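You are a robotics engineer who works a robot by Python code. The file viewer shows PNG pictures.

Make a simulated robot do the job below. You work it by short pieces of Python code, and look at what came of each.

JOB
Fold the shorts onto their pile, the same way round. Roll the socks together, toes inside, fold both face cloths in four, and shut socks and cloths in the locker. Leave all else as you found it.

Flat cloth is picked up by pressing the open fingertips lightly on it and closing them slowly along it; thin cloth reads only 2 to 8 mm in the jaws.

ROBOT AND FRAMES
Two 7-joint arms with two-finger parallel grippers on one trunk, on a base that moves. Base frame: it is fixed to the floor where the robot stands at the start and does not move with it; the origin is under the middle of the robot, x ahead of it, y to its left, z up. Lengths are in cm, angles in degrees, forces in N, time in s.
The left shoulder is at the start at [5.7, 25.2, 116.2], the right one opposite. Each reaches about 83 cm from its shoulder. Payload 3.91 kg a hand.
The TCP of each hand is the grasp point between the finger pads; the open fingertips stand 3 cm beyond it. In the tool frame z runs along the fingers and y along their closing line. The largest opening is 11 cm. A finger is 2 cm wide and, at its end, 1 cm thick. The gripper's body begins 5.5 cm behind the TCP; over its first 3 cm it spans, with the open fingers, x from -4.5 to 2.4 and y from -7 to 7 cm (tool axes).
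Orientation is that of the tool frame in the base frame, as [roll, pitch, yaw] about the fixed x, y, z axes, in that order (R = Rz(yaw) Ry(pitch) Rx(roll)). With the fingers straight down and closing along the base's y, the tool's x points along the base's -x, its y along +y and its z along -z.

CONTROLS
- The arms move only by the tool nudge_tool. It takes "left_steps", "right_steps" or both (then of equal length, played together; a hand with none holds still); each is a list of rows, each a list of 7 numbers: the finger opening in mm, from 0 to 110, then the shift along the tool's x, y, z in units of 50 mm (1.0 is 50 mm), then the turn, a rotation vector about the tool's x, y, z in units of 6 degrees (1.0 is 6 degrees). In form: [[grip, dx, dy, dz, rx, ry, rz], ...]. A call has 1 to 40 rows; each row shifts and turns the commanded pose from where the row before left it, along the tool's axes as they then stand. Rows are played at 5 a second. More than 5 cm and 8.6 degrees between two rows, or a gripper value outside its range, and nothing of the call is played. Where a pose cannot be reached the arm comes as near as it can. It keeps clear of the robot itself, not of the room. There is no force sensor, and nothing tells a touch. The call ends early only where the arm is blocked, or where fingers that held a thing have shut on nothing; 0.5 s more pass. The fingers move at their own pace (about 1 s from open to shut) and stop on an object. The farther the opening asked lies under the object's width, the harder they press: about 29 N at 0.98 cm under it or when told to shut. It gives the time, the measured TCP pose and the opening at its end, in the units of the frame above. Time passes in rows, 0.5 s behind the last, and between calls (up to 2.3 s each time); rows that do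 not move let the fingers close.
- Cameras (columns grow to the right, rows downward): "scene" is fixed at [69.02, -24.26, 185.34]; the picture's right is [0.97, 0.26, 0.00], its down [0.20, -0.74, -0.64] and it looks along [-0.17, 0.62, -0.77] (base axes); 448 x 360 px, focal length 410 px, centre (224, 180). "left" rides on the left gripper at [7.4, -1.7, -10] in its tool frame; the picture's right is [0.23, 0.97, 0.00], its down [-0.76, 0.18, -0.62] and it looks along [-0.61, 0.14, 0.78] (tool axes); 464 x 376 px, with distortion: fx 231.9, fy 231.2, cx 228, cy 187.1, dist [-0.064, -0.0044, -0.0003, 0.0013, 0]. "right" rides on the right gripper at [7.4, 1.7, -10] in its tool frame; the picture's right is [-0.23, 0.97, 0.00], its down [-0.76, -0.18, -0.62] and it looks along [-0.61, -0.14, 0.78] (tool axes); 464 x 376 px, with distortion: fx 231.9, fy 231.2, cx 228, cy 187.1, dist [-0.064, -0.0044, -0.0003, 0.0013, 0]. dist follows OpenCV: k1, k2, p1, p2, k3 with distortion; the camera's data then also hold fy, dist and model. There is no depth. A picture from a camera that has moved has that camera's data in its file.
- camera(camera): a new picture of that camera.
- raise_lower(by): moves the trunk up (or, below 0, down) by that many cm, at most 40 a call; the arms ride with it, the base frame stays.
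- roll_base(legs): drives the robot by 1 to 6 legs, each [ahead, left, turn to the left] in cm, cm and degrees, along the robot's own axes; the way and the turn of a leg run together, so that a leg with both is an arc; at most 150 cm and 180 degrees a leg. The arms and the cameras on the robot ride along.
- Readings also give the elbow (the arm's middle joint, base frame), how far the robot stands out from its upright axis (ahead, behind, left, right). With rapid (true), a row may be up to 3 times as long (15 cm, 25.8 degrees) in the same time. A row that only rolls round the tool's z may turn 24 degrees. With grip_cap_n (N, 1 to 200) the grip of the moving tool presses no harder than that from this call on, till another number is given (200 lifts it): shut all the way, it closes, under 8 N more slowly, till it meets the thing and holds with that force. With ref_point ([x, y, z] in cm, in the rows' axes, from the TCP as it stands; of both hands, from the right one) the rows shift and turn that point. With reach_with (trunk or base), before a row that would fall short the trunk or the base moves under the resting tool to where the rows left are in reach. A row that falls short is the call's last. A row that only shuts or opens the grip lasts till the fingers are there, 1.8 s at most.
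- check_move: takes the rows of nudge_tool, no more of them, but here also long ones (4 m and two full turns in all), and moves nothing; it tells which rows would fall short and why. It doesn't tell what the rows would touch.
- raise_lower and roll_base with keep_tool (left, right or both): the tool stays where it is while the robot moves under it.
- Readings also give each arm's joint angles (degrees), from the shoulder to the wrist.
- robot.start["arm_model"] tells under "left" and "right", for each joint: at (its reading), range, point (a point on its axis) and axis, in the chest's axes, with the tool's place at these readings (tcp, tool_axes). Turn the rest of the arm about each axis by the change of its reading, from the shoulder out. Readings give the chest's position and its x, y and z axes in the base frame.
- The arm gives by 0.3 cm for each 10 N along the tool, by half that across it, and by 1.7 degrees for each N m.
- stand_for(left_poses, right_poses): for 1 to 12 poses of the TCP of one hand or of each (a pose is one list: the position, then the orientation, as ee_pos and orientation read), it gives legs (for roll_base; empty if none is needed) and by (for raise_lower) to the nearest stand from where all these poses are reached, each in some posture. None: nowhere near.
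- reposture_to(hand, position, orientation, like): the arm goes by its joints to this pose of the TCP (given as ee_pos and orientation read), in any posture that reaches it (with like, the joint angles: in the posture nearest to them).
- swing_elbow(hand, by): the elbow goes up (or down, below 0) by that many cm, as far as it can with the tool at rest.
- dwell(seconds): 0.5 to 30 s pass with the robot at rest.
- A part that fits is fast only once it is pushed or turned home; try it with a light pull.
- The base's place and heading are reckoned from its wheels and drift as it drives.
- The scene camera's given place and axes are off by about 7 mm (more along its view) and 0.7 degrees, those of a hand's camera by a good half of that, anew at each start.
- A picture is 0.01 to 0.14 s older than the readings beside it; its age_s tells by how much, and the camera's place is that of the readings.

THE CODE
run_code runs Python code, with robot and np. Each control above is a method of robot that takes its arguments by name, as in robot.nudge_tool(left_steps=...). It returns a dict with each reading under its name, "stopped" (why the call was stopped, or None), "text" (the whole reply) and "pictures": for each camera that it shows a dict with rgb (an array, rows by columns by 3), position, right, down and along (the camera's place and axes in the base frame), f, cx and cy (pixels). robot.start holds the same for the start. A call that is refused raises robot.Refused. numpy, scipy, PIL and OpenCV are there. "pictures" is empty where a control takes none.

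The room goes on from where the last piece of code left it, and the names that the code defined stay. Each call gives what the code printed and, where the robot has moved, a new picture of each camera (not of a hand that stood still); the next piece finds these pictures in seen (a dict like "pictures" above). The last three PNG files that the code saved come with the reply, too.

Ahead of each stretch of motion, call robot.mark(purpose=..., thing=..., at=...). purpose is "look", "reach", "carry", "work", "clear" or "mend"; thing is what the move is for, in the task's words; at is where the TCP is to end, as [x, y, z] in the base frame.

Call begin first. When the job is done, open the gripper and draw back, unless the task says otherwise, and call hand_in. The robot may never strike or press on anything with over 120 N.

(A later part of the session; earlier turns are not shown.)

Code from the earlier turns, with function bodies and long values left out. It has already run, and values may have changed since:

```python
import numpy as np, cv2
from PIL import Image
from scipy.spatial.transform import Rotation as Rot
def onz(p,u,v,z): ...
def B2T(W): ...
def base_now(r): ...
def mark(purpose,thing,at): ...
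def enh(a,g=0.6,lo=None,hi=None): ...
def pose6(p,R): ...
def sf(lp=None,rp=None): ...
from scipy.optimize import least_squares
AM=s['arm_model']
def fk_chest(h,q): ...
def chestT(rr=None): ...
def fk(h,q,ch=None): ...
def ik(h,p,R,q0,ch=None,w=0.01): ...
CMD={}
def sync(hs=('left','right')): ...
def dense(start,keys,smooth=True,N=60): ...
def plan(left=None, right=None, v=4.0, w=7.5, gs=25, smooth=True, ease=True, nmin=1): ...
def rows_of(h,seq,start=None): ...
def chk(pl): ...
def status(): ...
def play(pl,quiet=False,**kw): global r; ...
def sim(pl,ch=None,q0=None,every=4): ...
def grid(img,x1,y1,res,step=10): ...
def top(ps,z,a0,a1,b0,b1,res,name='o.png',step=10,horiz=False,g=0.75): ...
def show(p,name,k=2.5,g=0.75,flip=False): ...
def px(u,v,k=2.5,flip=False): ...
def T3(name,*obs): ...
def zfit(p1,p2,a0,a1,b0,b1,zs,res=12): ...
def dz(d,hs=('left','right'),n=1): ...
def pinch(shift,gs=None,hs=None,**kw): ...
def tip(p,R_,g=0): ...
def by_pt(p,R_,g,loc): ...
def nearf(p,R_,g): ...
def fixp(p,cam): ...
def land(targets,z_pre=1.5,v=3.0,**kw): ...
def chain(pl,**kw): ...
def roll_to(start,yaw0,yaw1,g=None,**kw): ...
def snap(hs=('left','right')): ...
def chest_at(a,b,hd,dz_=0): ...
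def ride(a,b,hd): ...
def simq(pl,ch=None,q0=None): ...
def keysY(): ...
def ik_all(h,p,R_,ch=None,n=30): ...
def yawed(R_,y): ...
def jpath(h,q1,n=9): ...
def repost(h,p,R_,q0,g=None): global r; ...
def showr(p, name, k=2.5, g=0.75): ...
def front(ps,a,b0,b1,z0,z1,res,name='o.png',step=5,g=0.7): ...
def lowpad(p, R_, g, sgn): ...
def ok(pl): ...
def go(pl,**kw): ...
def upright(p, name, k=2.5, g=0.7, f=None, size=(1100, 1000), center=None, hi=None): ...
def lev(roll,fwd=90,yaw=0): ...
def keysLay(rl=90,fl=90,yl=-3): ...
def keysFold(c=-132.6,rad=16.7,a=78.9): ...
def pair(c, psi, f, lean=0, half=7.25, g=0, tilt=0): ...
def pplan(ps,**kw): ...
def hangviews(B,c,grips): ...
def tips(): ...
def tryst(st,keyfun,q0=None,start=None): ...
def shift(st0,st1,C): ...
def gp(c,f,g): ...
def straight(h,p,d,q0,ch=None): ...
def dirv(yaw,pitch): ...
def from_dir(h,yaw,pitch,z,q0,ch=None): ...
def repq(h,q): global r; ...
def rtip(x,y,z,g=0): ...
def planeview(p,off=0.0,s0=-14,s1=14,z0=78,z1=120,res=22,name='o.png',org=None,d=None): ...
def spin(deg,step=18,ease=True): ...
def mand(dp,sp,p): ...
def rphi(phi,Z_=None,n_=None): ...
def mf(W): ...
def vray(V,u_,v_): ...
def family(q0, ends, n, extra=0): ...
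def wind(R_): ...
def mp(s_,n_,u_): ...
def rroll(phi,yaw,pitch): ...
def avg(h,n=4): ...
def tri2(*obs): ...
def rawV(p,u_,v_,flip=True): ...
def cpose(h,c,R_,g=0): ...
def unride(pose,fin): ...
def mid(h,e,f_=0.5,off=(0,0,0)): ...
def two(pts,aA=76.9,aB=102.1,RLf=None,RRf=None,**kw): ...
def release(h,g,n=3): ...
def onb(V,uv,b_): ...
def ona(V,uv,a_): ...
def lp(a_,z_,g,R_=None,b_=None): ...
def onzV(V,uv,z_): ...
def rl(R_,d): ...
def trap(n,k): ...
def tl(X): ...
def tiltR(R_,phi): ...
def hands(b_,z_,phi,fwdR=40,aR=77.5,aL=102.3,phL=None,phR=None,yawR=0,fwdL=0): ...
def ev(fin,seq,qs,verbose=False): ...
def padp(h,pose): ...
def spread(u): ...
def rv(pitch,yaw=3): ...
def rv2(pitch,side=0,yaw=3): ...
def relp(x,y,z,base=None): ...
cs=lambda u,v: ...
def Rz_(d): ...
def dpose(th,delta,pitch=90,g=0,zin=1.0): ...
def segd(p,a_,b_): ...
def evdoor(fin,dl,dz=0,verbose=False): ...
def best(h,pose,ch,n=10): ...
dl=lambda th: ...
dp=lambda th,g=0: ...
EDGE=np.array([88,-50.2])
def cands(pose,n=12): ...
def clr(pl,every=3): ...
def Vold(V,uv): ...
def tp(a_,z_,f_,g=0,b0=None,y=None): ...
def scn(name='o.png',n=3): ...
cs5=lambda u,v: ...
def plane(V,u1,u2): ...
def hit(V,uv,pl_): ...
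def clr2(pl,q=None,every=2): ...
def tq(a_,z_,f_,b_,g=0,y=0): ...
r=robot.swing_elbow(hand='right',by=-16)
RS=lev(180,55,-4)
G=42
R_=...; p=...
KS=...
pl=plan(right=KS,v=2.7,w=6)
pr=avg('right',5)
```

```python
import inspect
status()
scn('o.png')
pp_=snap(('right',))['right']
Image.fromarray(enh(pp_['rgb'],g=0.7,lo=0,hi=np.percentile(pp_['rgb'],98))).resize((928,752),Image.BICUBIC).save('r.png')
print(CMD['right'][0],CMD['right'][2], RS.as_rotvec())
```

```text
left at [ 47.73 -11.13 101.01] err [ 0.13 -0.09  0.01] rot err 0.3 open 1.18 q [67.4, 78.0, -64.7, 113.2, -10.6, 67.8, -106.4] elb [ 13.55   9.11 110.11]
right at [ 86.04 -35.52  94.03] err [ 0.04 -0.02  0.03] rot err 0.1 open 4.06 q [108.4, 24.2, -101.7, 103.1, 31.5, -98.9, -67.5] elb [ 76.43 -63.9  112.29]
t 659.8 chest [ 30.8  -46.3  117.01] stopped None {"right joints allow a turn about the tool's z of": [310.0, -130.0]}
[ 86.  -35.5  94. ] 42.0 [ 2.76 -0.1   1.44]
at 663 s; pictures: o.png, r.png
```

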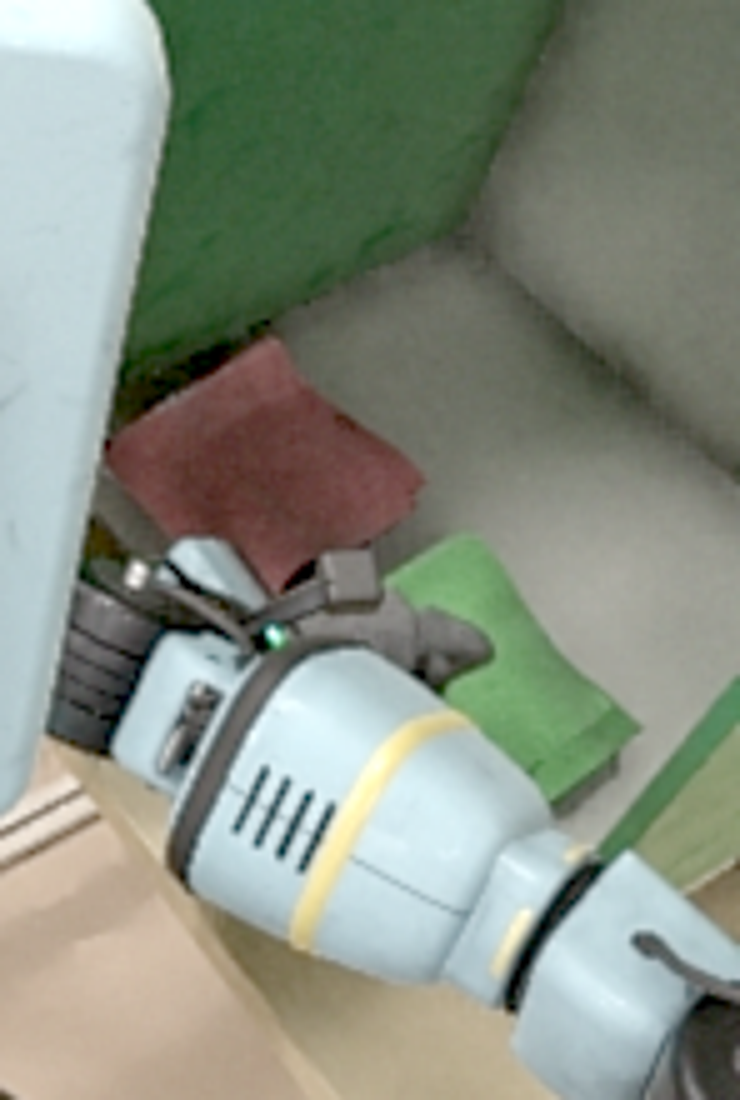

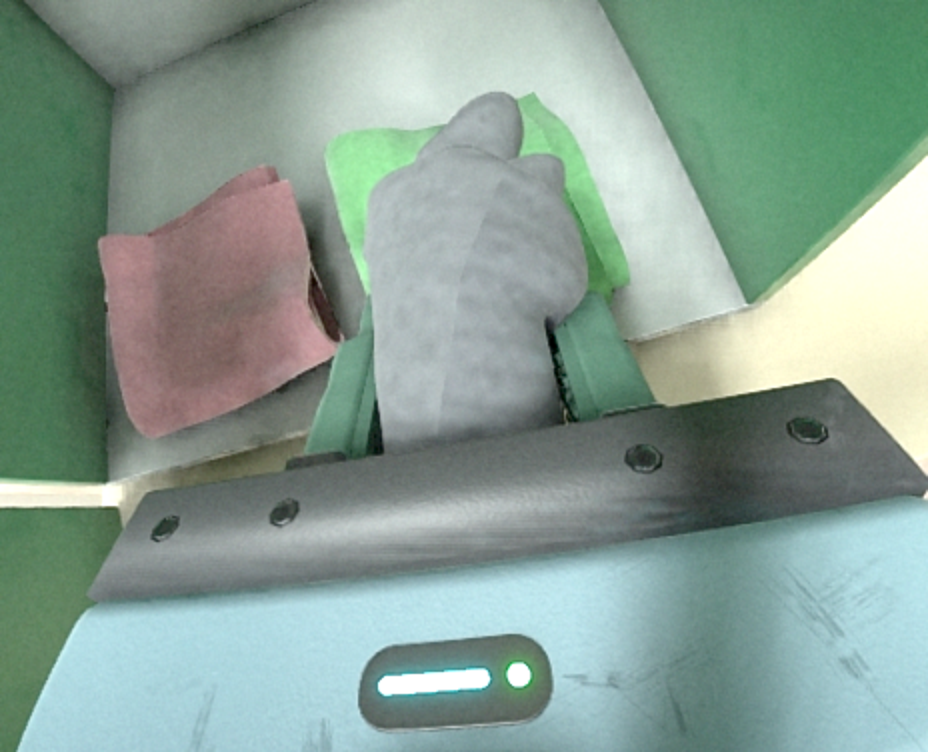

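```python
def swing(h,q,p,R_,z,n=12):
    rg=np.array(AM[h]['range']); q=np.array(q,float); z0=fk(h,q)[2][3][2]; out=[]
    for zz in np.linspace(z0,z,n+1)[1:]:
        q0=q.copy()
        def f(x):
            pp,Rm,pts=fk(h,x); return np.r_[pp-p,20*(Rot.from_matrix(Rm)*R_.inv()).as_rotvec(),0.5*(pts[3][2]-zz),0.002*(x-q0)]
        q=least_squares(f,np.clip(q,rg[:,0]+2.1,rg[:,1]-2.1),bounds=(rg[:,0]+2,rg[:,1]-2)).x; out.append(q)
    return out
print(AM['right']['range'])
q_=np.array(r['right_joint angles']); p_,R_,_=CMD['right']
print(fk('right',q_)[2].round(1))
qs=swing('right',q_,p_,R_,92,10)
for q in qs:
    pts=fk('right',q)[2]; print(q.round(),pts[3].round(1),'fore %.1f elbow %.1f'%(segd(EDGE,pts[4],pts[5]),segd(EDGE,pts[3],pts[4])), np.linalg.norm(fk('right',q)[0]-p_).round(2))
pl=plan(right=[tip((100,-35.5,91.5),lev(180,55,-3),42),tip((108.5,-35.5,89),lev(180,55,-2),42),tip((110.5,-35.5,83.6),lev(180,55,-2),42)],v=2.5)
for k in (5,7,9):
    print('--',k); clr2(pl,qs[k])
```

```text
[[-66.0, 170.0], [-23.0, 147.0], [-147.0, 147.0], [2.0, 144.0], [-164.0, 164.0], [-115.0, 115.0], [-172.0, 172.0]]
[[ 40.5 -61.8 116.2]
 [ 43.6 -68.1 116.2]
 [ 53.6 -67.7 115.2]
 [ 76.6 -63.9 112.3]
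 [ 76.7 -54.  109.7]
 [ 70.8 -34.5 105.2]
 [ 75.2 -34.8 102. ]]
[ 104.   25.  -97.  103.   28. -101.  -71.] [ 76.3 -64.4 110.3] fore 12.2 elbow 12.3 0.0
[ 100.   25.  -91.  103.   24. -103.  -75.] [ 75.9 -64.7 108.2] fore 12.6 elbow 12.6 0.0
[  96.   25.  -86.  103.   20. -104.  -79.] [ 75.4 -64.9 106.2] fore 13.0 elbow 13.1 0.0
[  91.   24.  -81.  103.   16. -106.  -83.] [ 74.7 -65.  104.2] fore 13.5 elbow 13.6 0.0
[  87.   24.  -75.  103.   11. -107.  -88.] [ 73.8 -65.  102.1] fore 14.0 elbow 14.1 0.0
[  82.   22.  -70.  103.    6. -107.  -92.] [ 72.8 -64.8 100.1] fore 14.7 elbow 14.8 0.0
[  78.   21.  -64.  103.    1. -108.  -97.] [ 71.5 -64.5  98.1] fore 15.5 elbow 15.7 0.0
[  73.   18.  -59.  103.   -4. -108. -103.] [ 70.  -63.9  96.1] fore 16.4 elbow 16.6 0.0
[  69.   15.  -53.  103.  -10. -107. -109.] [ 68.2 -63.1  94. ] fore 17.5 elbow 17.8 0.0
[  64.   11.  -46.  103.  -17. -105. -116.] [ 65.9 -61.9  92. ] fore 18.9 elbow 19.3 0.0
-- 5
0 [ 87.2 -35.5  94. ] [  83.   23.  -70.  101.    7. -105.  -93.] e 0.0 elb [ 73. -65. 100.] fore 14.1 elbow 14.4 j7 19.4 cam b -37.0
2 [ 92.  -35.4  93.8] [ 84.  23. -69.  93.   8. -97. -96.] e 0.0 elb [ 73. -65. 101.] fore 11.7 elbow 12.8 j7 17.0 cam b -37.0
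4 [ 96.8 -35.4  93.3] [ 86.  22. -68.  84.   9. -89. -99.] e 0.0 elb [ 74. -64. 102.] fore 9.1 elbow 11.2 j7 15.6 cam b -36.9
6 [101.5 -35.4  92.5] [  88.   21.  -68.   72.   10.  -79. -102.] e 0.0 elb [ 74. -63. 103.] fore 6.7 elbow 9.5 j7 15.5 cam b -37.0
8 [105.9 -35.4  90.8] [  90.   17.  -68.   57.   10.  -69. -104.] e 0.0 elb [ 74. -61. 104.] fore 5.0 elbow 8.0 j7 16.7 cam b -37.0
10 [107.9 -35.4  86.5] [  89.   12.  -69.   43.    9.  -58. -103.] e 0.0 elb [ 73. -58. 103.] fore 5.3 elbow 7.8 j7 17.5 cam b -37.0
11 [108.  -35.4  85.3] [  89.   10.  -69.   39.    8.  -56. -103.] e 0.0 elb [ 72. -57. 103.] fore 5.6 elbow 8.0 j7 17.6 cam b -37.0
-- 7
0 [ 87.2 -35.5  94. ] [  74.   19.  -58.  101.   -3. -106. -103.] e 0.0 elb [ 70. -64.  96.] fore 15.7 elbow 16.1 j7 19.4 cam b -37.0
2 [ 92.  -35.4  93.8] [  76.   19.  -57.   93.   -2.  -98. -105.] e 0.0 elb [ 71. -64.  98.] fore 13.0 elbow 14.2 j7 17.0 cam b -37.0
4 [ 96.8 -35.4  93.3] [  79.   19.  -56.   84.   -0.  -89. -107.] e 0.0 elb [ 72. -63.  99.] fore 10.3 elbow 12.3 j7 15.6 cam b -36.9
6 [101.5 -35.4  92.5] [  82.   17.  -55.   72.    1.  -80. -109.] e 0.0 elb [ 72. -62. 100.] fore 7.7 elbow 10.4 j7 15.5 cam b -37.0
8 [105.9 -35.4  90.8] [  85.   14.  -55.   57.    2.  -69. -111.] e 0.0 elb [ 73. -60. 101.] fore 5.9 elbow 8.7 j7 16.7 cam b -37.0
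10 [107.9 -35.4  86.5] [  85.   10.  -56.   43.   -0.  -59. -109.] e 0.0 elb [ 72. -58. 101.] fore 6.0 elbow 8.6 j7 17.5 cam b -37.0
11 [108.  -35.4  85.3] [  85.    8.  -57.   39.   -1.  -56. -108.] e 0.0 elb [ 71. -57. 101.] fore 6.2 elbow 8.7 j7 17.6 cam b -37.0
-- 9
0 [ 87.2 -35.5  94. ] [  65.   12.  -46.  101.  -16. -104. -116.] e 0.0 elb [ 66. -62.  92.] fore 18.1 elbow 18.7 j7 19.4 cam b -37.0
2 [ 92.  -35.4  93.8] [  68.   12.  -44.   93.  -13.  -96. -117.] e 0.0 elb [ 68. -62.  94.] fore 15.0 elbow 16.3 j7 17.0 cam b -37.0
4 [ 96.8 -35.4  93.3] [  71.   12.  -42.   84.  -11.  -88. -118.] e 0.0 elb [ 69. -61.  95.] fore 12.0 elbow 14.1 j7 15.6 cam b -36.9
6 [101.5 -35.4  92.5] [  75.   11.  -41.   72.   -9.  -79. -119.] e 0.0 elb [ 70. -60.  97.] fore 9.2 elbow 11.8 j7 15.5 cam b -37.0
8 [105.9 -35.4  90.8] [  79.    9.  -41.   57.   -9.  -69. -119.] e 0.0 elb [ 71. -59.  99.] fore 7.2 elbow 9.9 j7 16.7 cam b -37.0
10 [107.9 -35.4  86.5] [  81.    6.  -42.   43.  -11.  -58. -115.] e 0.0 elb [ 70. -57. 100.] fore 7.0 elbow 9.6 j7 17.5 cam b -37.0
11 [108.  -35.4  85.3] [  82.    5.  -42.   39.  -11.  -56. -114.] e 0.0 elb [ 70. -56. 100.] fore 7.2 elbow 9.8 j7 17.6 cam b -37.0
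at 663 s; pictures: none, as the robot has not moved
```

```python
q9=qs[7]
for b_ in(-35.5,-32,-28,-24):
  for yw in(-10,-4,4):
    out=[]
    for (a_,z_) in((102,91.5),(108.5,89),(110.5,83.6)):
        p,Rr,_=tip((a_,b_,z_),lev(180,55,yw),42)
        q,e,er=ik('right',p,Rr,np.array([80,10,-50,60,0,-70,-110.]))
        o=[]
        for zz in(103,100,97):
            qq=swing('right',q,p,Rr,zz,3)[-1]; pts=fk('right',qq)[2]
            o.append('%.1f/%.1f(z%.0f q2 %.0f q4 %.0f)'%(segd(EDGE,pts[4],pts[5]),segd(EDGE,pts[3],pts[4]),pts[3][2],qq[1],qq[3]))
        out.append(' '.join(o))
    print(b_,yw); [print('    ',x) for x in out]
```

```text
-35.5 -10
     8.3/9.5(z103 q2 17 q4 72) 9.5/10.7(z100 q2 14 q4 72) 11.3/12.6(z97 q2 8 q4 72)
     7.2/8.4(z103 q2 9 q4 48) 9.4/10.7(z100 q2 3 q4 48) 12.5/14.8(z98 q2 -8 q4 51)
     9.9/11.1(z103 q2 -2 q4 23) 11.5/13.6(z101 q2 -8 q4 30) 11.4/14.0(z99 q2 -8 q4 37)
-35.5 -4
     7.7/10.0(z103 q2 21 q4 76) 8.7/10.9(z100 q2 18 q4 76) 10.1/12.3(z97 q2 13 q4 76)
     5.6/8.1(z103 q2 14 q4 55) 7.1/9.5(z100 q2 10 q4 55) 10.6/13.3(z97 q2 -3 q4 55)
     6.2/8.1(z103 q2 8 q4 36) 8.3/10.5(z100 q2 2 q4 36) 10.5/13.6(z98 q2 -6 q4 40)
-35.5 4
     7.0/11.1(z103 q2 26 q4 81) 7.7/11.7(z100 q2 22 q4 81) 8.8/12.6(z97 q2 18 q4 81)
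     4.0/8.8(z103 q2 20 q4 61) 5.1/9.5(z100 q2 16 q4 61) 6.9/11.0(z97 q2 8 q4 61)
     3.9/7.9(z103 q2 15 q4 45) 5.0/9.1(z100 q2 11 q4 45) 7.7/11.8(z97 q2 1 q4 45)
-32 -10
     10.1/10.2(z103 q2 10 q4 63) 11.8/12.1(z100 q2 6 q4 63) 15.0/15.5(z97 q2 -3 q4 63)
     12.3/12.8(z103 q2 -5 q4 34) 14.5/15.6(z101 q2 -11 q4 39) 14.4/15.8(z99 q2 -11 q4 44)
     13.4/14.5(z104 q2 -10 q4 19) 13.3/14.7(z102 q2 -10 q4 26) 13.2/15.0(z100 q2 -10 q4 32)
-32 -4
     9.1/9.6(z103 q2 14 q4 69) 10.5/11.1(z100 q2 11 q4 69) 12.7/13.5(z97 q2 4 q4 69)
     8.8/9.4(z103 q2 5 q4 44) 12.3/13.4(z100 q2 -5 q4 44) 13.5/15.4(z98 q2 -10 q4 48)
     12.6/13.9(z103 q2 -10 q4 20) 12.5/14.2(z101 q2 -9 q4 28) 12.4/14.5(z99 q2 -9 q4 35)
-32 4
     8.1/9.7(z103 q2 19 q4 74) 9.1/10.8(z100 q2 16 q4 74) 10.7/12.4(z97 q2 11 q4 74)
     6.4/8.1(z103 q2 12 q4 52) 8.1/9.9(z100 q2 7 q4 52) 12.0/14.6(z97 q2 -8 q4 53)
     7.5/8.9(z103 q2 5 q4 32) 11.0/13.2(z100 q2 -7 q4 32) 11.0/13.8(z98 q2 -7 q4 38)
-28 -10
     13.6/13.6(z103 q2 -0 q4 50) 17.1/17.2(z100 q2 -8 q4 50) 20.0/20.6(z98 q2 -16 q4 54)
     16.6/17.0(z104 q2 -14 q4 26) 16.5/17.1(z103 q2 -14 q4 32) 16.4/17.2(z101 q2 -13 q4 38)
     15.2/15.9(z104 q2 -13 q4 17) 15.2/16.1(z103 q2 -12 q4 23) 15.1/16.2(z101 q2 -12 q4 28)
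-28 -4
     11.6/11.6(z103 q2 5 q4 58) 13.9/14.0(z100 q2 0 q4 58) 19.1/20.0(z97 q2 -14 q4 58)
     15.8/16.4(z104 q2 -13 q4 29) 15.7/16.5(z102 q2 -13 q4 36) 15.6/16.6(z100 q2 -12 q4 41)
     14.5/15.4(z104 q2 -12 q4 18) 14.4/15.5(z102 q2 -11 q4 24) 14.4/15.7(z101 q2 -11 q4 29)
-28 4
     9.9/10.1(z103 q2 11 q4 65) 11.5/11.8(z100 q2 7 q4 65) 14.3/14.9(z97 q2 -1 q4 65)
     11.0/11.4(z103 q2 -1 q4 37) 14.5/15.6(z101 q2 -11 q4 40) 14.4/15.8(z99 q2 -11 q4 45)
     13.3/14.5(z104 q2 -10 q4 19) 13.3/14.7(z102 q2 -10 q4 26) 13.2/14.9(z100 q2 -10 q4 32)
-24 -10
     21.9/22.0(z103 q2 -20 q4 34) 21.8/22.0(z102 q2 -19 q4 40) 21.8/22.0(z100 q2 -19 q4 45)
     18.2/18.4(z105 q2 -16 q4 22) 18.1/18.5(z104 q2 -16 q4 28) 18.1/18.5(z102 q2 -15 q4 32)
     16.8/17.3(z105 q2 -15 q4 16) 16.8/17.4(z103 q2 -14 q4 20) 16.8/17.5(z102 q2 -14 q4 25)
-24 -4
     16.8/16.8(z103 q2 -8 q4 42) 21.2/21.4(z101 q2 -18 q4 45) 21.1/21.5(z99 q2 -18 q4 49)
     17.5/17.8(z105 q2 -15 q4 24) 17.5/17.9(z103 q2 -15 q4 30) 17.4/18.0(z102 q2 -14 q4 35)
     16.2/16.8(z105 q2 -14 q4 16) 16.2/16.9(z103 q2 -13 q4 21) 16.1/17.0(z102 q2 -13 q4 26)
-24 4
     13.0/13.0(z103 q2 2 q4 53) 16.1/16.1(z100 q2 -5 q4 53) 20.0/20.6(z98 q2 -16 q4 55)
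     16.5/16.9(z104 q2 -14 q4 27) 16.4/17.0(z102 q2 -14 q4 33) 16.3/17.1(z101 q2 -13 q4 38)
     15.2/15.9(z104 q2 -13 q4 17) 15.1/16.0(z103 q2 -12 q4 22) 15.1/16.2(z101 q2 -12 q4 27)
at 663 s; pictures: none, as the robot has not moved
```

```python
RP=lev(180,55,-4)
mark('carry','sock roll',tip((110.5,-33.5,83.6),RP,42)[0])
r=robot.swing_elbow(hand='right',by=-18); status()
pl=plan(right=[tip((94,-33.5,92.2),lev(180,54.5,-4),42),tip((101,-31.5,91.5),RP,42)],v=2.5)
clr2(pl,every=1)
```

```text
left at [ 47.72 -11.13 101.01] err [ 0.12 -0.08  0.01] rot err 0.3 open 1.18 q [67.3, 78.0, -64.7, 113.3, -10.6, 67.8, -106.4] elb [ 13.55   9.11 110.11]
right at [ 85.97 -35.52  94.06] err [-0.03 -0.02  0.06] rot err 0.4 open 4.06 q [69.2, 15.6, -53.2, 103.2, -8.9, -107.3, -108.6] elb [ 68.28 -63.13  94.31]
t 664.6 chest [ 30.8  -46.29 117.01] stopped None {}
0 [ 87.  -35.1  94. ] [  70.   15.  -53.  101.   -9. -105. -108.] e 0.0 elb [ 69. -63.  95.] fore 16.8 elbow 17.2 j7 19.9 cam b -36.6
1 [ 89.1 -34.2  94. ] [  72.   14.  -53.   96.   -8. -102. -109.] e 0.0 elb [ 69. -62.  95.] fore 15.7 elbow 16.1 j7 19.4 cam b -35.8
2 [ 91.1 -33.5  93.9] [  73.   13.  -52.   91.   -8.  -99. -109.] e 0.0 elb [ 69. -61.  96.] fore 14.7 elbow 15.1 j7 19.2 cam b -35.0
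3 [ 93.3 -32.8  93.9] [  75.   12.  -52.   85.   -7.  -95. -110.] e 0.0 elb [ 70. -60.  97.] fore 13.7 elbow 14.1 j7 19.1 cam b -34.3
4 [ 95.4 -32.2  93.7] [  77.   11.  -51.   80.   -7.  -91. -110.] e 0.0 elb [ 70. -60.  98.] fore 12.8 elbow 13.3 j7 19.2 cam b -33.7
5 [ 97.5 -31.6  93.4] [  79.   10.  -51.   73.   -6.  -87. -110.] e 0.0 elb [ 70. -59.  99.] fore 11.9 elbow 12.4 j7 19.4 cam b -33.1
6 [ 98.5 -31.3  93.2] [  80.    9.  -51.   70.   -6.  -85. -110.] e 0.0 elb [ 70. -58.  99.] fore 11.6 elbow 12.1 j7 19.6 cam b -32.9
at 665 s; pictures: scene
```

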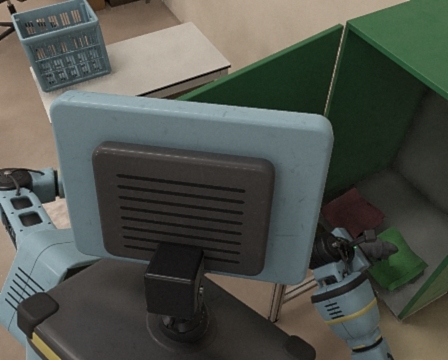

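```python
pl=plan(right=[tip((94,-33.5,92.2),lev(180,54.5,-4),42),tip((104,-31.5,91),RP,42)],v=2.5)
go(pl)
pts=fk('right',r['right_joint angles'])[2]; print('fore %.1f %.1f'%(segd(EDGE,pts[4],pts[5]),segd(EDGE,pts[3],pts[4])))
scn('o.png')
pp_=snap(('right',))['right']
Image.fromarray(enh(pp_['rgb'],g=0.7,lo=0,hi=np.percentile(pp_['rgb'],98))).resize((928,752),Image.BICUBIC).save('r.png')
pl=plan(right=[tip((109,-32.5,89),RP,42),tip((110.5,-33.5,83.6),RP,42)],v=2)
clr2(pl,every=1); chk(pl)
```

```text
left at [ 47.73 -11.13 101.01] err [ 0.13 -0.09  0.01] rot err 0.3 open 1.18 q [67.4, 78.0, -64.7, 113.2, -10.7, 67.8, -106.4] elb [ 13.64   9.04 110.09]
right at [101.52 -31.31  92.74] err [-0.03  0.02  0.02] rot err 0.2 open 4.06 q [82.9, 7.6, -50.7, 60.9, -5.3, -78.8, -110.9] elb [ 70.84 -56.89 100.41]
t 666.9 chest [ 30.8  -46.29 117.01] stopped None {"right joints allow a turn about the tool's z of": [220.0, -90.0]}
fore 10.4 10.9
0 [102.5 -31.5  92.6] [  84.    7.  -51.   59.   -5.  -77. -111.] e 0.0 elb [ 71. -57. 101.] fore 10.0 elbow 10.6 j7 19.8 cam b -33.0
1 [104.3 -31.8  92.2] [  85.    7.  -50.   53.   -5.  -73. -112.] e 0.0 elb [ 71. -56. 102.] fore 9.3 elbow 10.0 j7 19.9 cam b -33.3
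2 [105.9 -32.1  91.3] [  87.    5.  -50.   46.   -5.  -68. -112.] e 0.0 elb [ 71. -55. 102.] fore 8.8 elbow 9.6 j7 20.1 cam b -33.7
3 [107.1 -32.6  89.9] [  87.    4.  -50.   40.   -5.  -63. -111.] e 0.0 elb [ 71. -55. 103.] fore 8.6 elbow 9.5 j7 20.1 cam b -34.1
4 [107.7 -32.9  88.1] [  88.    3.  -51.   34.   -5.  -59. -110.] e 0.0 elb [ 71. -54. 103.] fore 8.7 elbow 9.6 j7 20.0 cam b -34.4
5 [108.  -33.2  86.3] [  88.    1.  -51.   28.   -6.  -54. -108.] e 0.0 elb [ 70. -53. 103.] fore 9.0 elbow 10.0 j7 19.9 cam b -34.7
6 [108.  -33.3  85.3] [  88.    0.  -52.   25.   -7.  -52. -107.] e 0.0 elb [ 70. -52. 103.] fore 9.2 elbow 10.3 j7 19.8 cam b -34.9
7 rows: every row is in reach
at 671 s; pictures: scene, right, left, o.png, r.png
```

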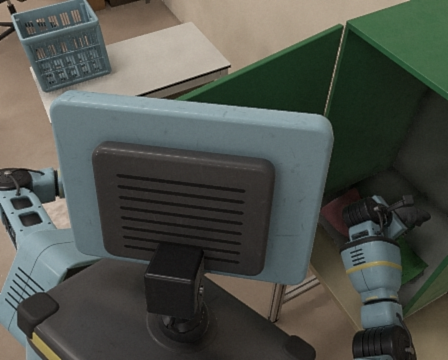

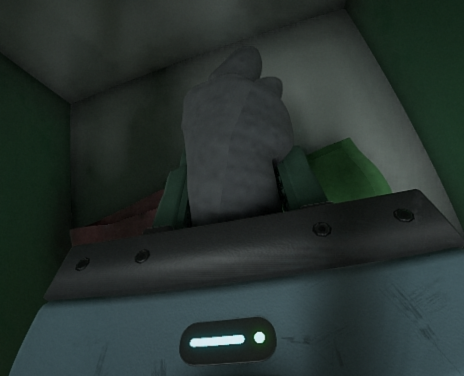

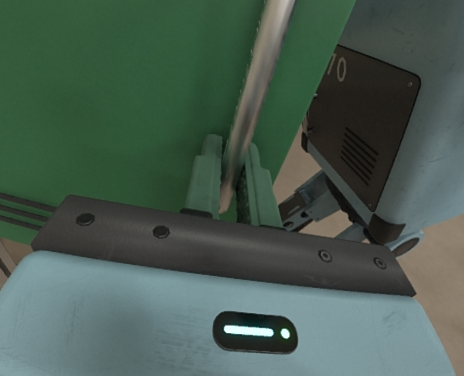

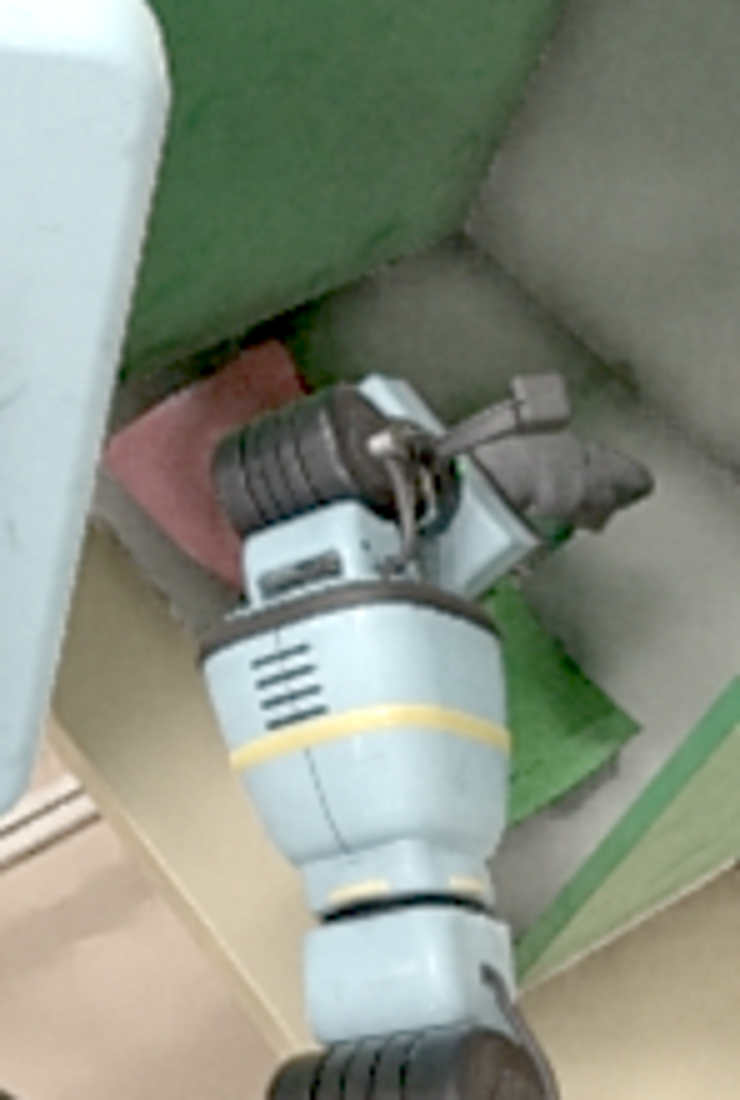

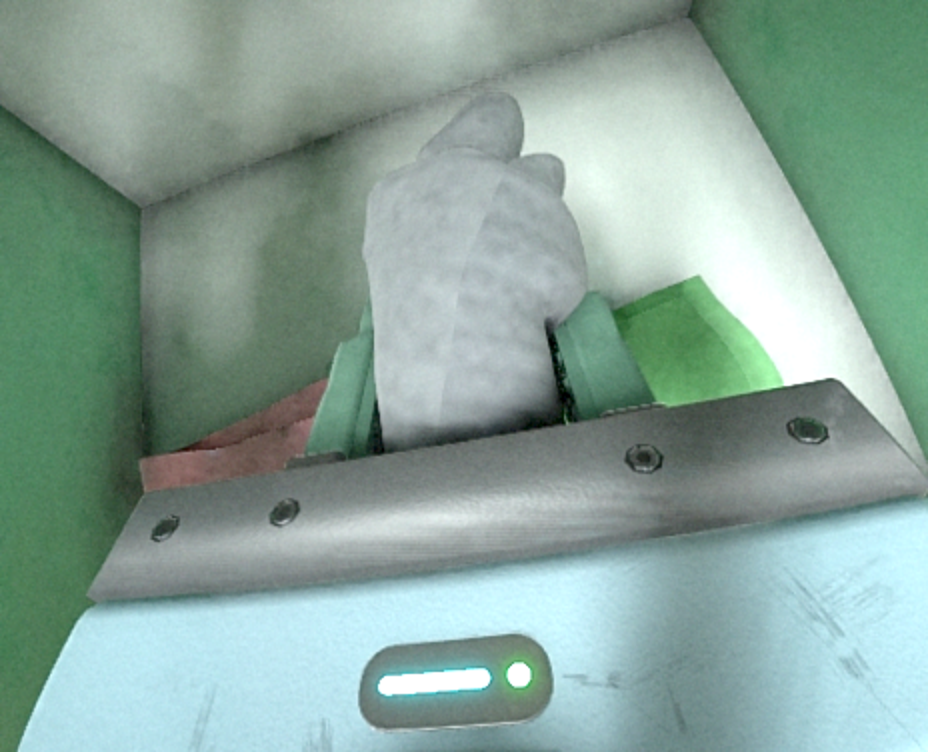

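```python
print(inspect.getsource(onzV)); 
for uv,z_ in(((350,138.5),82),((70.5,103),81),((346,8),81)):
    print(uv,onzV(pp_,uv,z_) if False else B2T(onz(pp_,uv,z_)) if 'onz' in globals() else None)
for (a_,b_,yw) in((111.5,-34.5,-2),(112,-35,-1),(112,-35.5,0),(111.5,-34,-1)):
    RQ=lev(180,56,yw)
    pl=plan(right=[tip((109.5,-32.5,89),lev(180,55.5,-4),42),tip((a_,b_,83.3),RQ,42)],v=2)
    print(a_,b_,yw); clr2(pl,every=2); chk(pl)
```

```text
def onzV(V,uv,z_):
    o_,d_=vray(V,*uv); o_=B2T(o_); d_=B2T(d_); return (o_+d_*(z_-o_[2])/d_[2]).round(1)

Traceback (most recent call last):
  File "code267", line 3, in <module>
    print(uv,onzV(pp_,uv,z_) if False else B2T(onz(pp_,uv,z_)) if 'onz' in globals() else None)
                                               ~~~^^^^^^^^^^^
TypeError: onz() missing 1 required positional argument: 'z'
at 671 s; pictures: none, as the robot has not moved
```

```python
for uv,z_ in(((350,138.5),82),((70.5,103),81),((346,8),81)):
    print(uv,B2T(onz(pp_,*uv,z_)))
for (a_,b_,yw) in((111.5,-34.5,-2),(112,-35,-1),(112,-35.5,0),(111.5,-34,-1)):
    RQ=lev(180,56,yw)
    pl=plan(right=[tip((109.5,-32.5,89),lev(180,55.5,-4),42),tip((a_,b_,83.3),RQ,42)],v=2)
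    print(a_,b_,yw); clr2(pl,every=2); chk(pl)
```

```text
(350, 138.5) [106.07 -42.42  82.  ]
(70.5, 103) [123.35  -8.95  81.  ]
(346, 8) [124.44 -49.41  81.  ]
111.5 -34.5 -2
0 [102.4 -31.4  92.6] [  84.    7.  -51.   59.   -5.  -77. -111.] e 0.0 elb [ 71. -57. 101.] fore 10.0 elbow 10.6 j7 19.9 cam b -32.9
2 [105.8 -31.9  91.6] [  87.    5.  -50.   47.   -5.  -68. -111.] e 0.0 elb [ 71. -55. 102.] fore 9.0 elbow 9.7 j7 20.2 cam b -33.5
4 [108.1 -33.   89.1] [  88.    4.  -51.   36.   -5.  -59. -111.] e 0.0 elb [ 71. -54. 103.] fore 8.3 elbow 9.3 j7 20.0 cam b -34.5
6 [109.  -34.1  85.8] [  88.    2.  -51.   28.   -6.  -51. -109.] e 0.0 elb [ 71. -54. 103.] fore 7.9 elbow 9.4 j7 19.2 cam b -35.7
7 [109.  -34.4  85. ] [  87.    2.  -52.   27.   -7.  -49. -108.] e 0.0 elb [ 71. -54. 103.] fore 7.8 elbow 9.5 j7 18.9 cam b -36.0
8 rows: every row is in reach
112 -35 -1
0 [102.5 -31.4  92.6] [  84.    7.  -51.   58.   -5.  -77. -111.] e 0.0 elb [ 71. -57. 101.] fore 10.0 elbow 10.6 j7 19.9 cam b -32.9
2 [105.9 -32.   91.5] [  87.    5.  -50.   46.   -5.  -68. -111.] e 0.0 elb [ 71. -55. 102.] fore 9.0 elbow 9.7 j7 20.2 cam b -33.5
4 [108.3 -33.1  89. ] [  88.    4.  -51.   35.   -5.  -58. -111.] e 0.0 elb [ 71. -54. 103.] fore 8.1 elbow 9.1 j7 19.9 cam b -34.7
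6 [109.4 -34.6  85.8] [  88.    3.  -51.   28.   -6.  -50. -110.] e 0.0 elb [ 71. -54. 103.] fore 7.3 elbow 9.0 j7 18.9 cam b -36.2
7 [109.5 -35.   85. ] [  87.    3.  -51.   27.   -6.  -48. -110.] e 0.0 elb [ 71. -54. 103.] fore 7.1 elbow 9.0 j7 18.6 cam b -36.6
8 rows: every row is in reach
112 -35.5 0
0 [102.5 -31.4  92.6] [  84.    7.  -51.   58.   -5.  -77. -111.] e 0.0 elb [ 71. -57. 101.] fore 10.1 elbow 10.6 j7 19.9 cam b -32.9
2 [106.  -32.   91.4] [  87.    5.  -50.   46.   -5.  -68. -111.] e 0.0 elb [ 71. -55. 102.] fore 9.0 elbow 9.6 j7 20.2 cam b -33.5
4 [108.4 -33.3  88.9] [  88.    4.  -51.   36.   -5.  -58. -112.] e 0.0 elb [ 71. -55. 103.] fore 7.8 elbow 9.0 j7 19.7 cam b -34.9
6 [109.4 -35.   85.8] [  86.    5.  -51.   32.   -5.  -51. -112.] e 0.0 elb [ 71. -55. 102.] fore 6.5 elbow 8.7 j7 18.4 cam b -36.7
7 [109.5 -35.5  85. ] [  86.    6.  -51.   32.   -5.  -49. -111.] e 0.0 elb [ 71. -56. 102.] fore 6.2 elbow 8.8 j7 18.0 cam b -37.2
8 rows: every row is in reach
111.5 -34 -1
0 [102.4 -31.4  92.6] [  84.    7.  -51.   59.   -5.  -77. -111.] e 0.0 elb [ 71. -57. 101.] fore 10.0 elbow 10.6 j7 19.8 cam b -32.9
2 [105.8 -32.   91.6] [  87.    5.  -50.   47.   -5.  -68. -111.] e 0.0 elb [ 71. -55. 102.] fore 9.0 elbow 9.7 j7 20.2 cam b -33.5
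4 [108.1 -32.8  89.1] [  88.    4.  -51.   36.   -5.  -59. -111.] e 0.0 elb [ 71. -54. 103.] fore 8.3 elbow 9.3 j7 20.0 cam b -34.4
6 [109.  -33.7  85.8] [  88.    2.  -52.   27.   -6.  -50. -110.] e 0.0 elb [ 71. -53. 103.] fore 8.0 elbow 9.5 j7 19.4 cam b -35.4
7 [109. -34.  85.] [  88.    2.  -52.   25.   -7.  -48. -109.] e 0.0 elb [ 70. -53. 103.] fore 8.0 elbow 9.6 j7 19.1 cam b -35.6
8 rows: every row is in reach
at 672 s; pictures: scene
```

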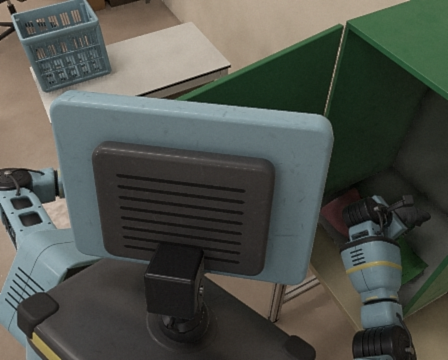

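```python
RQ=lev(180,56,-2)
pl=plan(right=[tip((109.5,-32.3,89),lev(180,55.5,-4),42),tip((111.5,-34.2,83.3),RQ,42)],v=1.8)
mark('carry','sock roll',pl['right'][-1][0])
go(pl)
pts=fk('right',r['right_joint angles'])[2]; print('fore %.1f %.1f'%(segd(EDGE,pts[4],pts[5]),segd(EDGE,pts[3],pts[4])))
scn('o.png')
def rpic(name='r.png',n=3):
    global pp_
    pp_=avg('right',n)
    Image.fromarray(enh(pp_['rgb'],g=0.7,lo=0,hi=np.percentile(pp_['rgb'],98))).resize((928,752),Image.BICUBIC).save(name)
rpic()
```

```text
left at [ 47.73 -11.13 101.01] err [ 0.13 -0.09  0.01] rot err 0.3 open 1.18 q [67.4, 78.0, -64.7, 113.2, -10.6, 67.8, -106.4] elb [ 13.53   9.11 110.11]
right at [109.01 -34.16  84.96] err [-0.01 -0.05 -0.02] rot err 0.3 open 4.06 q [88.2, 1.2, -51.5, 24.1, -7.0, -48.5, -108.2] elb [ 70.33 -52.89 103.18]
t 673.6 chest [ 30.8  -46.3  117.01] stopped None {"right joints allow a turn about the tool's z of": [290.0, -70.0]}
fore 8.2 9.7
at 674 s; pictures: scene, right, o.png, r.png
```

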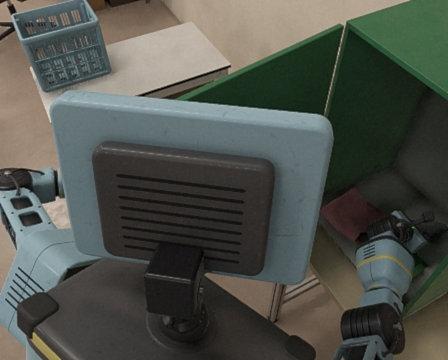

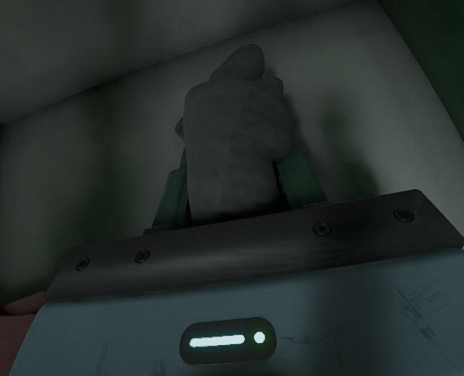

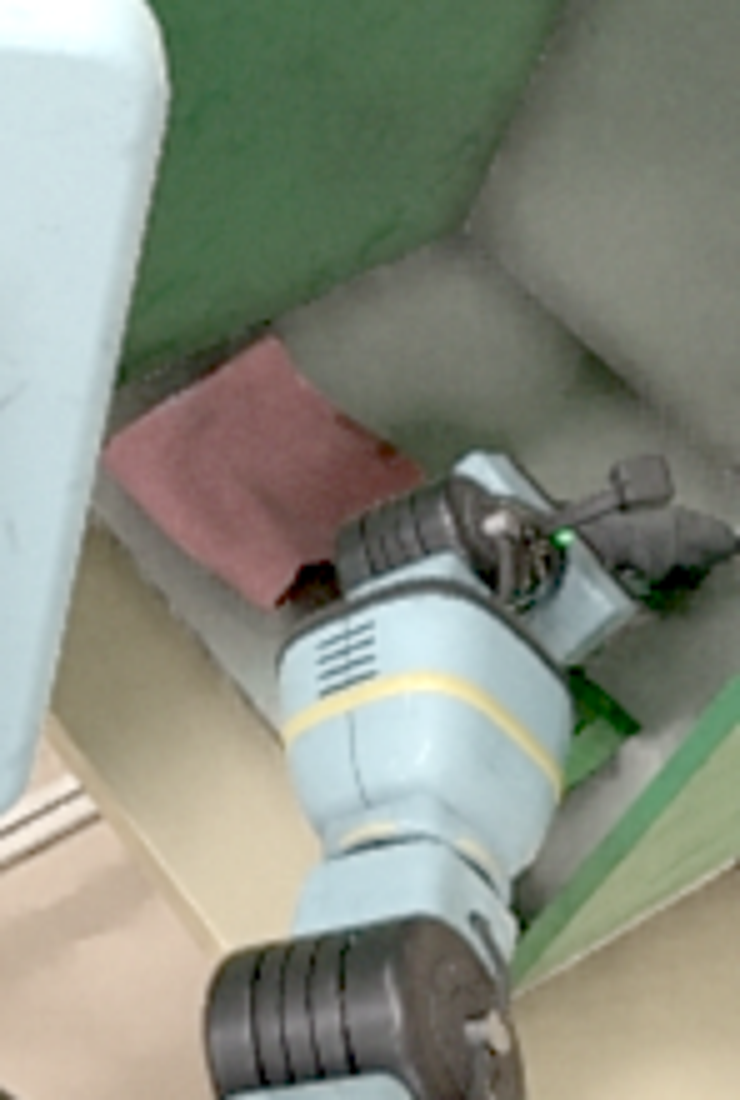

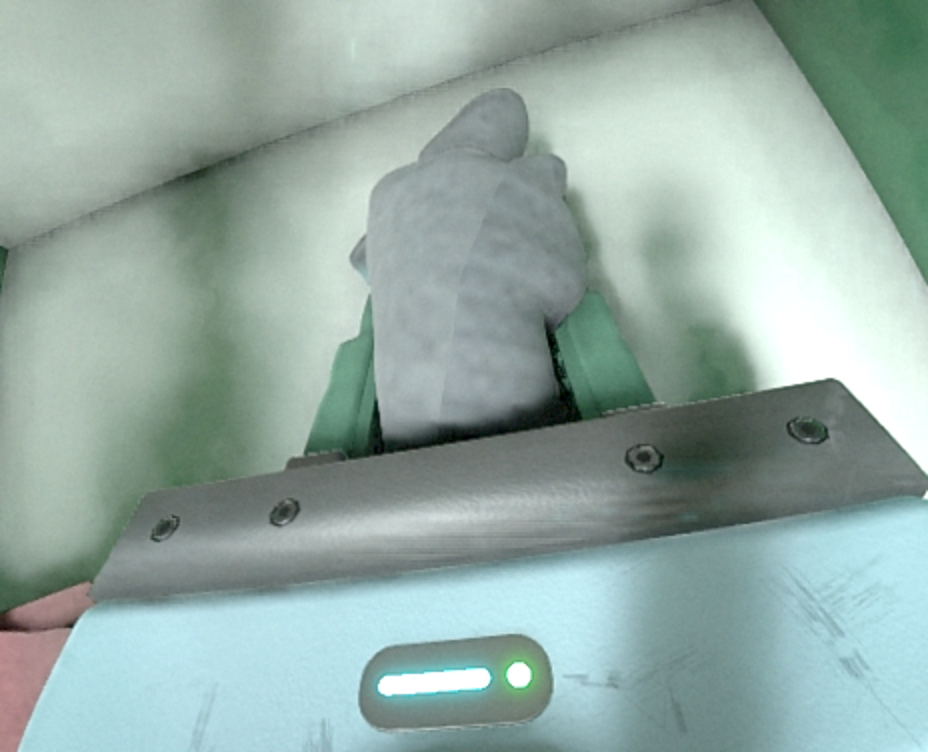

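```python
p0,R0,_=CMD['right']
mark('clear','sock roll',p0+[0,-1,0])
pl={'right':[(p0+np.array([0,-1.0*min(1,(g_-42)/24),-0.2*min(1,(g_-42)/12)]),R0,g_) for g_ in (47,52,58,64,71,79,88)]}
go(pl)
pts=fk('right',r['right_joint angles'])[2]; print('fore %.1f %.1f'%(segd(EDGE,pts[4],pts[5]),segd(EDGE,pts[3],pts[4])))
scn('o.png'); rpic()
```

```text
left at [ 47.72 -11.13 101.01] err [ 0.12 -0.08  0.01] rot err 0.3 open 1.18 q [67.4, 78.0, -64.7, 113.2, -10.6, 67.8, -106.4] elb [ 13.53   9.11 110.11]
right at [108.96 -35.13  84.71] err [-0.05 -0.02 -0.07] rot err 0.2 open 8.76 q [86.1, 3.9, -51.4, 29.7, -7.0, -50.8, -108.6] elb [ 70.6  -54.48 102.09]
t 675.2 chest [ 30.79 -46.29 117.01] stopped None {"right joints allow a turn about the tool's z of": [300.0, -70.0]}
fore 7.2 9.2
at 675 s; pictures: scene, right, o.png, r.png
```

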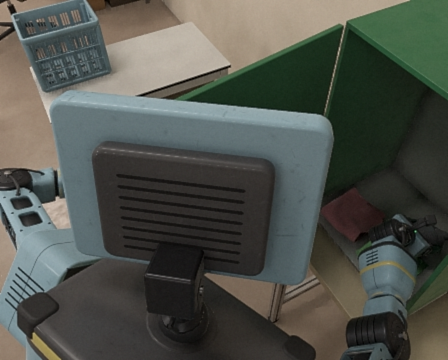

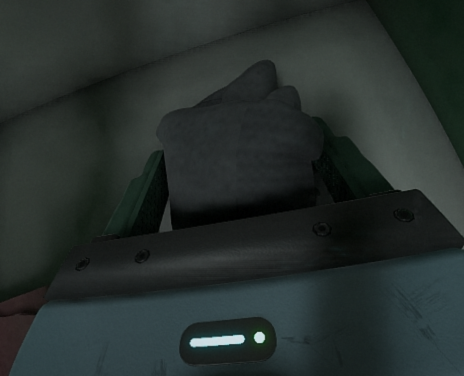

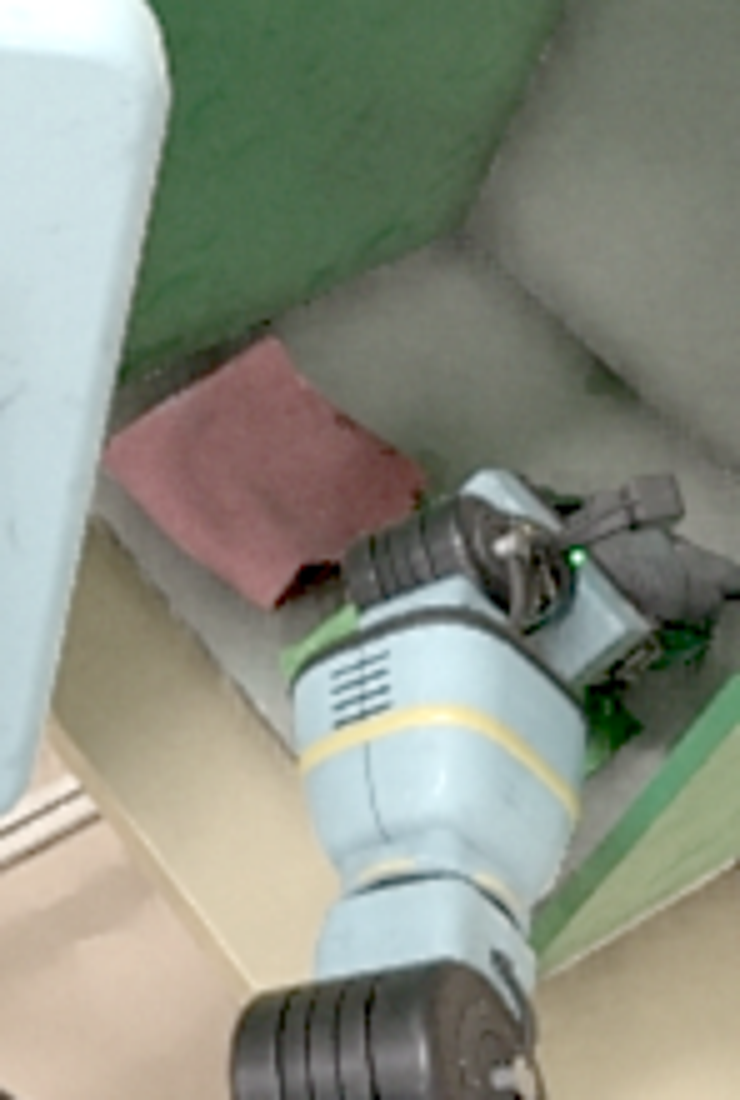

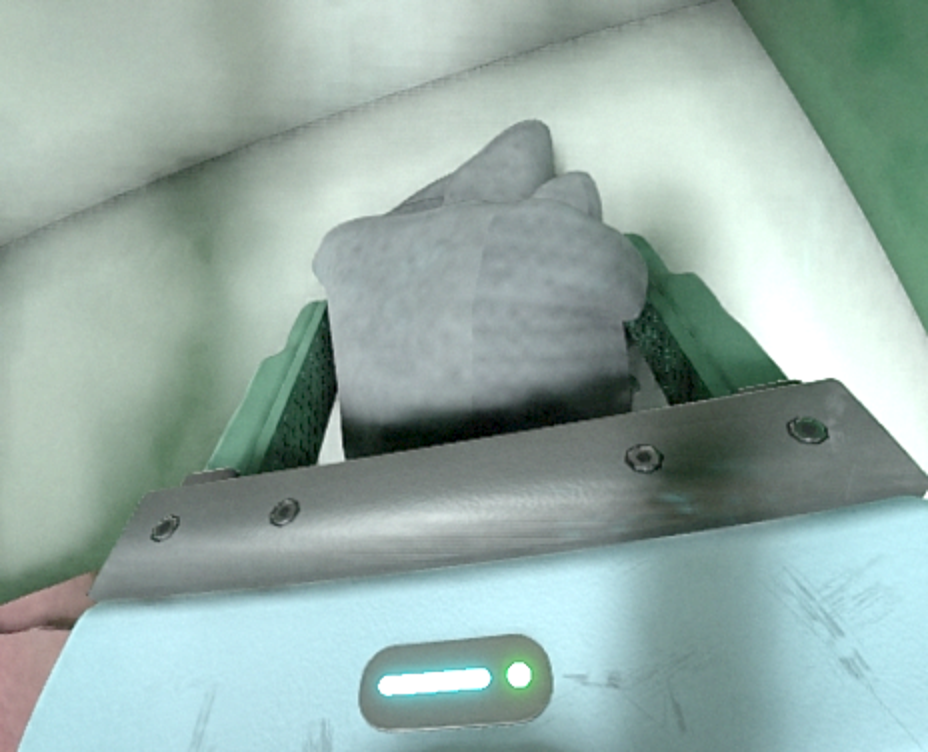

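```python
p0,R0,_=CMD['right']
pl={'right':[(p0,R0,98),(p0+[0,0,0.1],R0,108),(p0+[-0.1,0,0.8],R0,108)]}
pl=chain(pl,right=[tip((110.3,-34.6,88),RQ,108),tip((105,-32.5,91.5),lev(180,54,-4),108),tip((97,-32.5,95),lev(180,48,-4),108)],v=2.4)
clr2(pl,every=1)
mark('clear','sock roll',pl['right'][-1][0])
go(pl)
scn('o.png'); rpic()
```

```text
0 [109.  -35.1  84.8] [  86.    4.  -51.   30.   -7.  -51. -109.] e 0.0 elb [ 71. -55. 102.] fore 7.1 elbow 9.2 j7 18.3 cam b -36.7
1 [109.  -35.1  84.9] [  86.    4.  -51.   30.   -7.  -51. -109.] e 0.0 elb [ 71. -55. 102.] fore 7.1 elbow 9.2 j7 18.3 cam b -36.7
2 [108.9 -35.1  85.6] [  86.    5.  -51.   33.   -6.  -53. -110.] e 0.0 elb [ 71. -55. 102.] fore 6.9 elbow 9.0 j7 18.3 cam b -36.7
3 [108.8 -35.   86.7] [  86.    6.  -51.   37.   -6.  -55. -111.] e 0.0 elb [ 71. -56. 102.] fore 6.7 elbow 8.8 j7 18.3 cam b -36.6
4 [108.2 -34.7  88.8] [  85.    8.  -50.   43.   -4.  -60. -112.] e 0.0 elb [ 72. -57. 102.] fore 6.6 elbow 8.6 j7 18.3 cam b -36.3
5 [107.1 -34.1  90.5] [  85.    9.  -50.   48.   -4.  -65. -113.] e 0.0 elb [ 72. -57. 102.] fore 7.0 elbow 8.8 j7 18.4 cam b -35.7
6 [105.5 -33.2  91.7] [  85.    9.  -50.   53.   -4.  -70. -113.] e 0.0 elb [ 72. -57. 101.] fore 8.0 elbow 9.3 j7 18.7 cam b -34.8
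7 [103.7 -32.5  92.7] [  84.    9.  -50.   58.   -4.  -75. -113.] e 0.0 elb [ 71. -57. 101.] fore 8.9 elbow 9.9 j7 19.0 cam b -34.0
8 [101.7 -32.3  93.7] [  83.    9.  -49.   64.   -3.  -81. -113.] e 0.0 elb [ 71. -58. 101.] fore 9.6 elbow 10.4 j7 18.9 cam b -33.9
9 [ 99.8 -32.3  94.8] [  82.   10.  -49.   69.   -2.  -86. -114.] e 0.0 elb [ 71. -58. 100.] fore 10.1 elbow 10.8 j7 18.6 cam b -33.9
10 [ 97.8 -32.3  95.7] [  81.   10.  -48.   74.   -1.  -91. -114.] e 0.0 elb [ 71. -59. 100.] fore 10.8 elbow 11.4 j7 18.6 cam b -33.9
11 [ 95.8 -32.3  96.6] [  81.   11.  -48.   79.    0.  -95. -114.] e 0.0 elb [ 71. -59. 100.] fore 11.5 elbow 12.0 j7 18.7 cam b -34.0
12 [ 94.8 -32.3  97. ] [  81.   11.  -48.   81.    1.  -98. -115.] e 0.0 elb [ 71. -59.  99.] fore 11.9 elbow 12.3 j7 18.8 cam b -34.0
left at [ 47.73 -11.12 101.01] err [ 0.13 -0.07  0.01] rot err 0.2 open 1.18 q [67.3, 78.0, -64.7, 113.2, -10.5, 67.8, -106.5] elb [ 13.53   9.11 110.11]
right at [ 94.74 -32.41  97.06] err [-0.04 -0.06  0.05] rot err 0.2 open 10.75 q [80.5, 10.7, -47.5, 81.4, 0.8, -97.8, -114.7] elb [ 70.99 -58.94  99.5 ]
t 678.7 chest [ 30.79 -46.29 117.01] stopped None {"right joints allow a turn about the tool's z of": [170.0, -100.0]}
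at 679 s; pictures: scene, right, left, o.png, r.png
```

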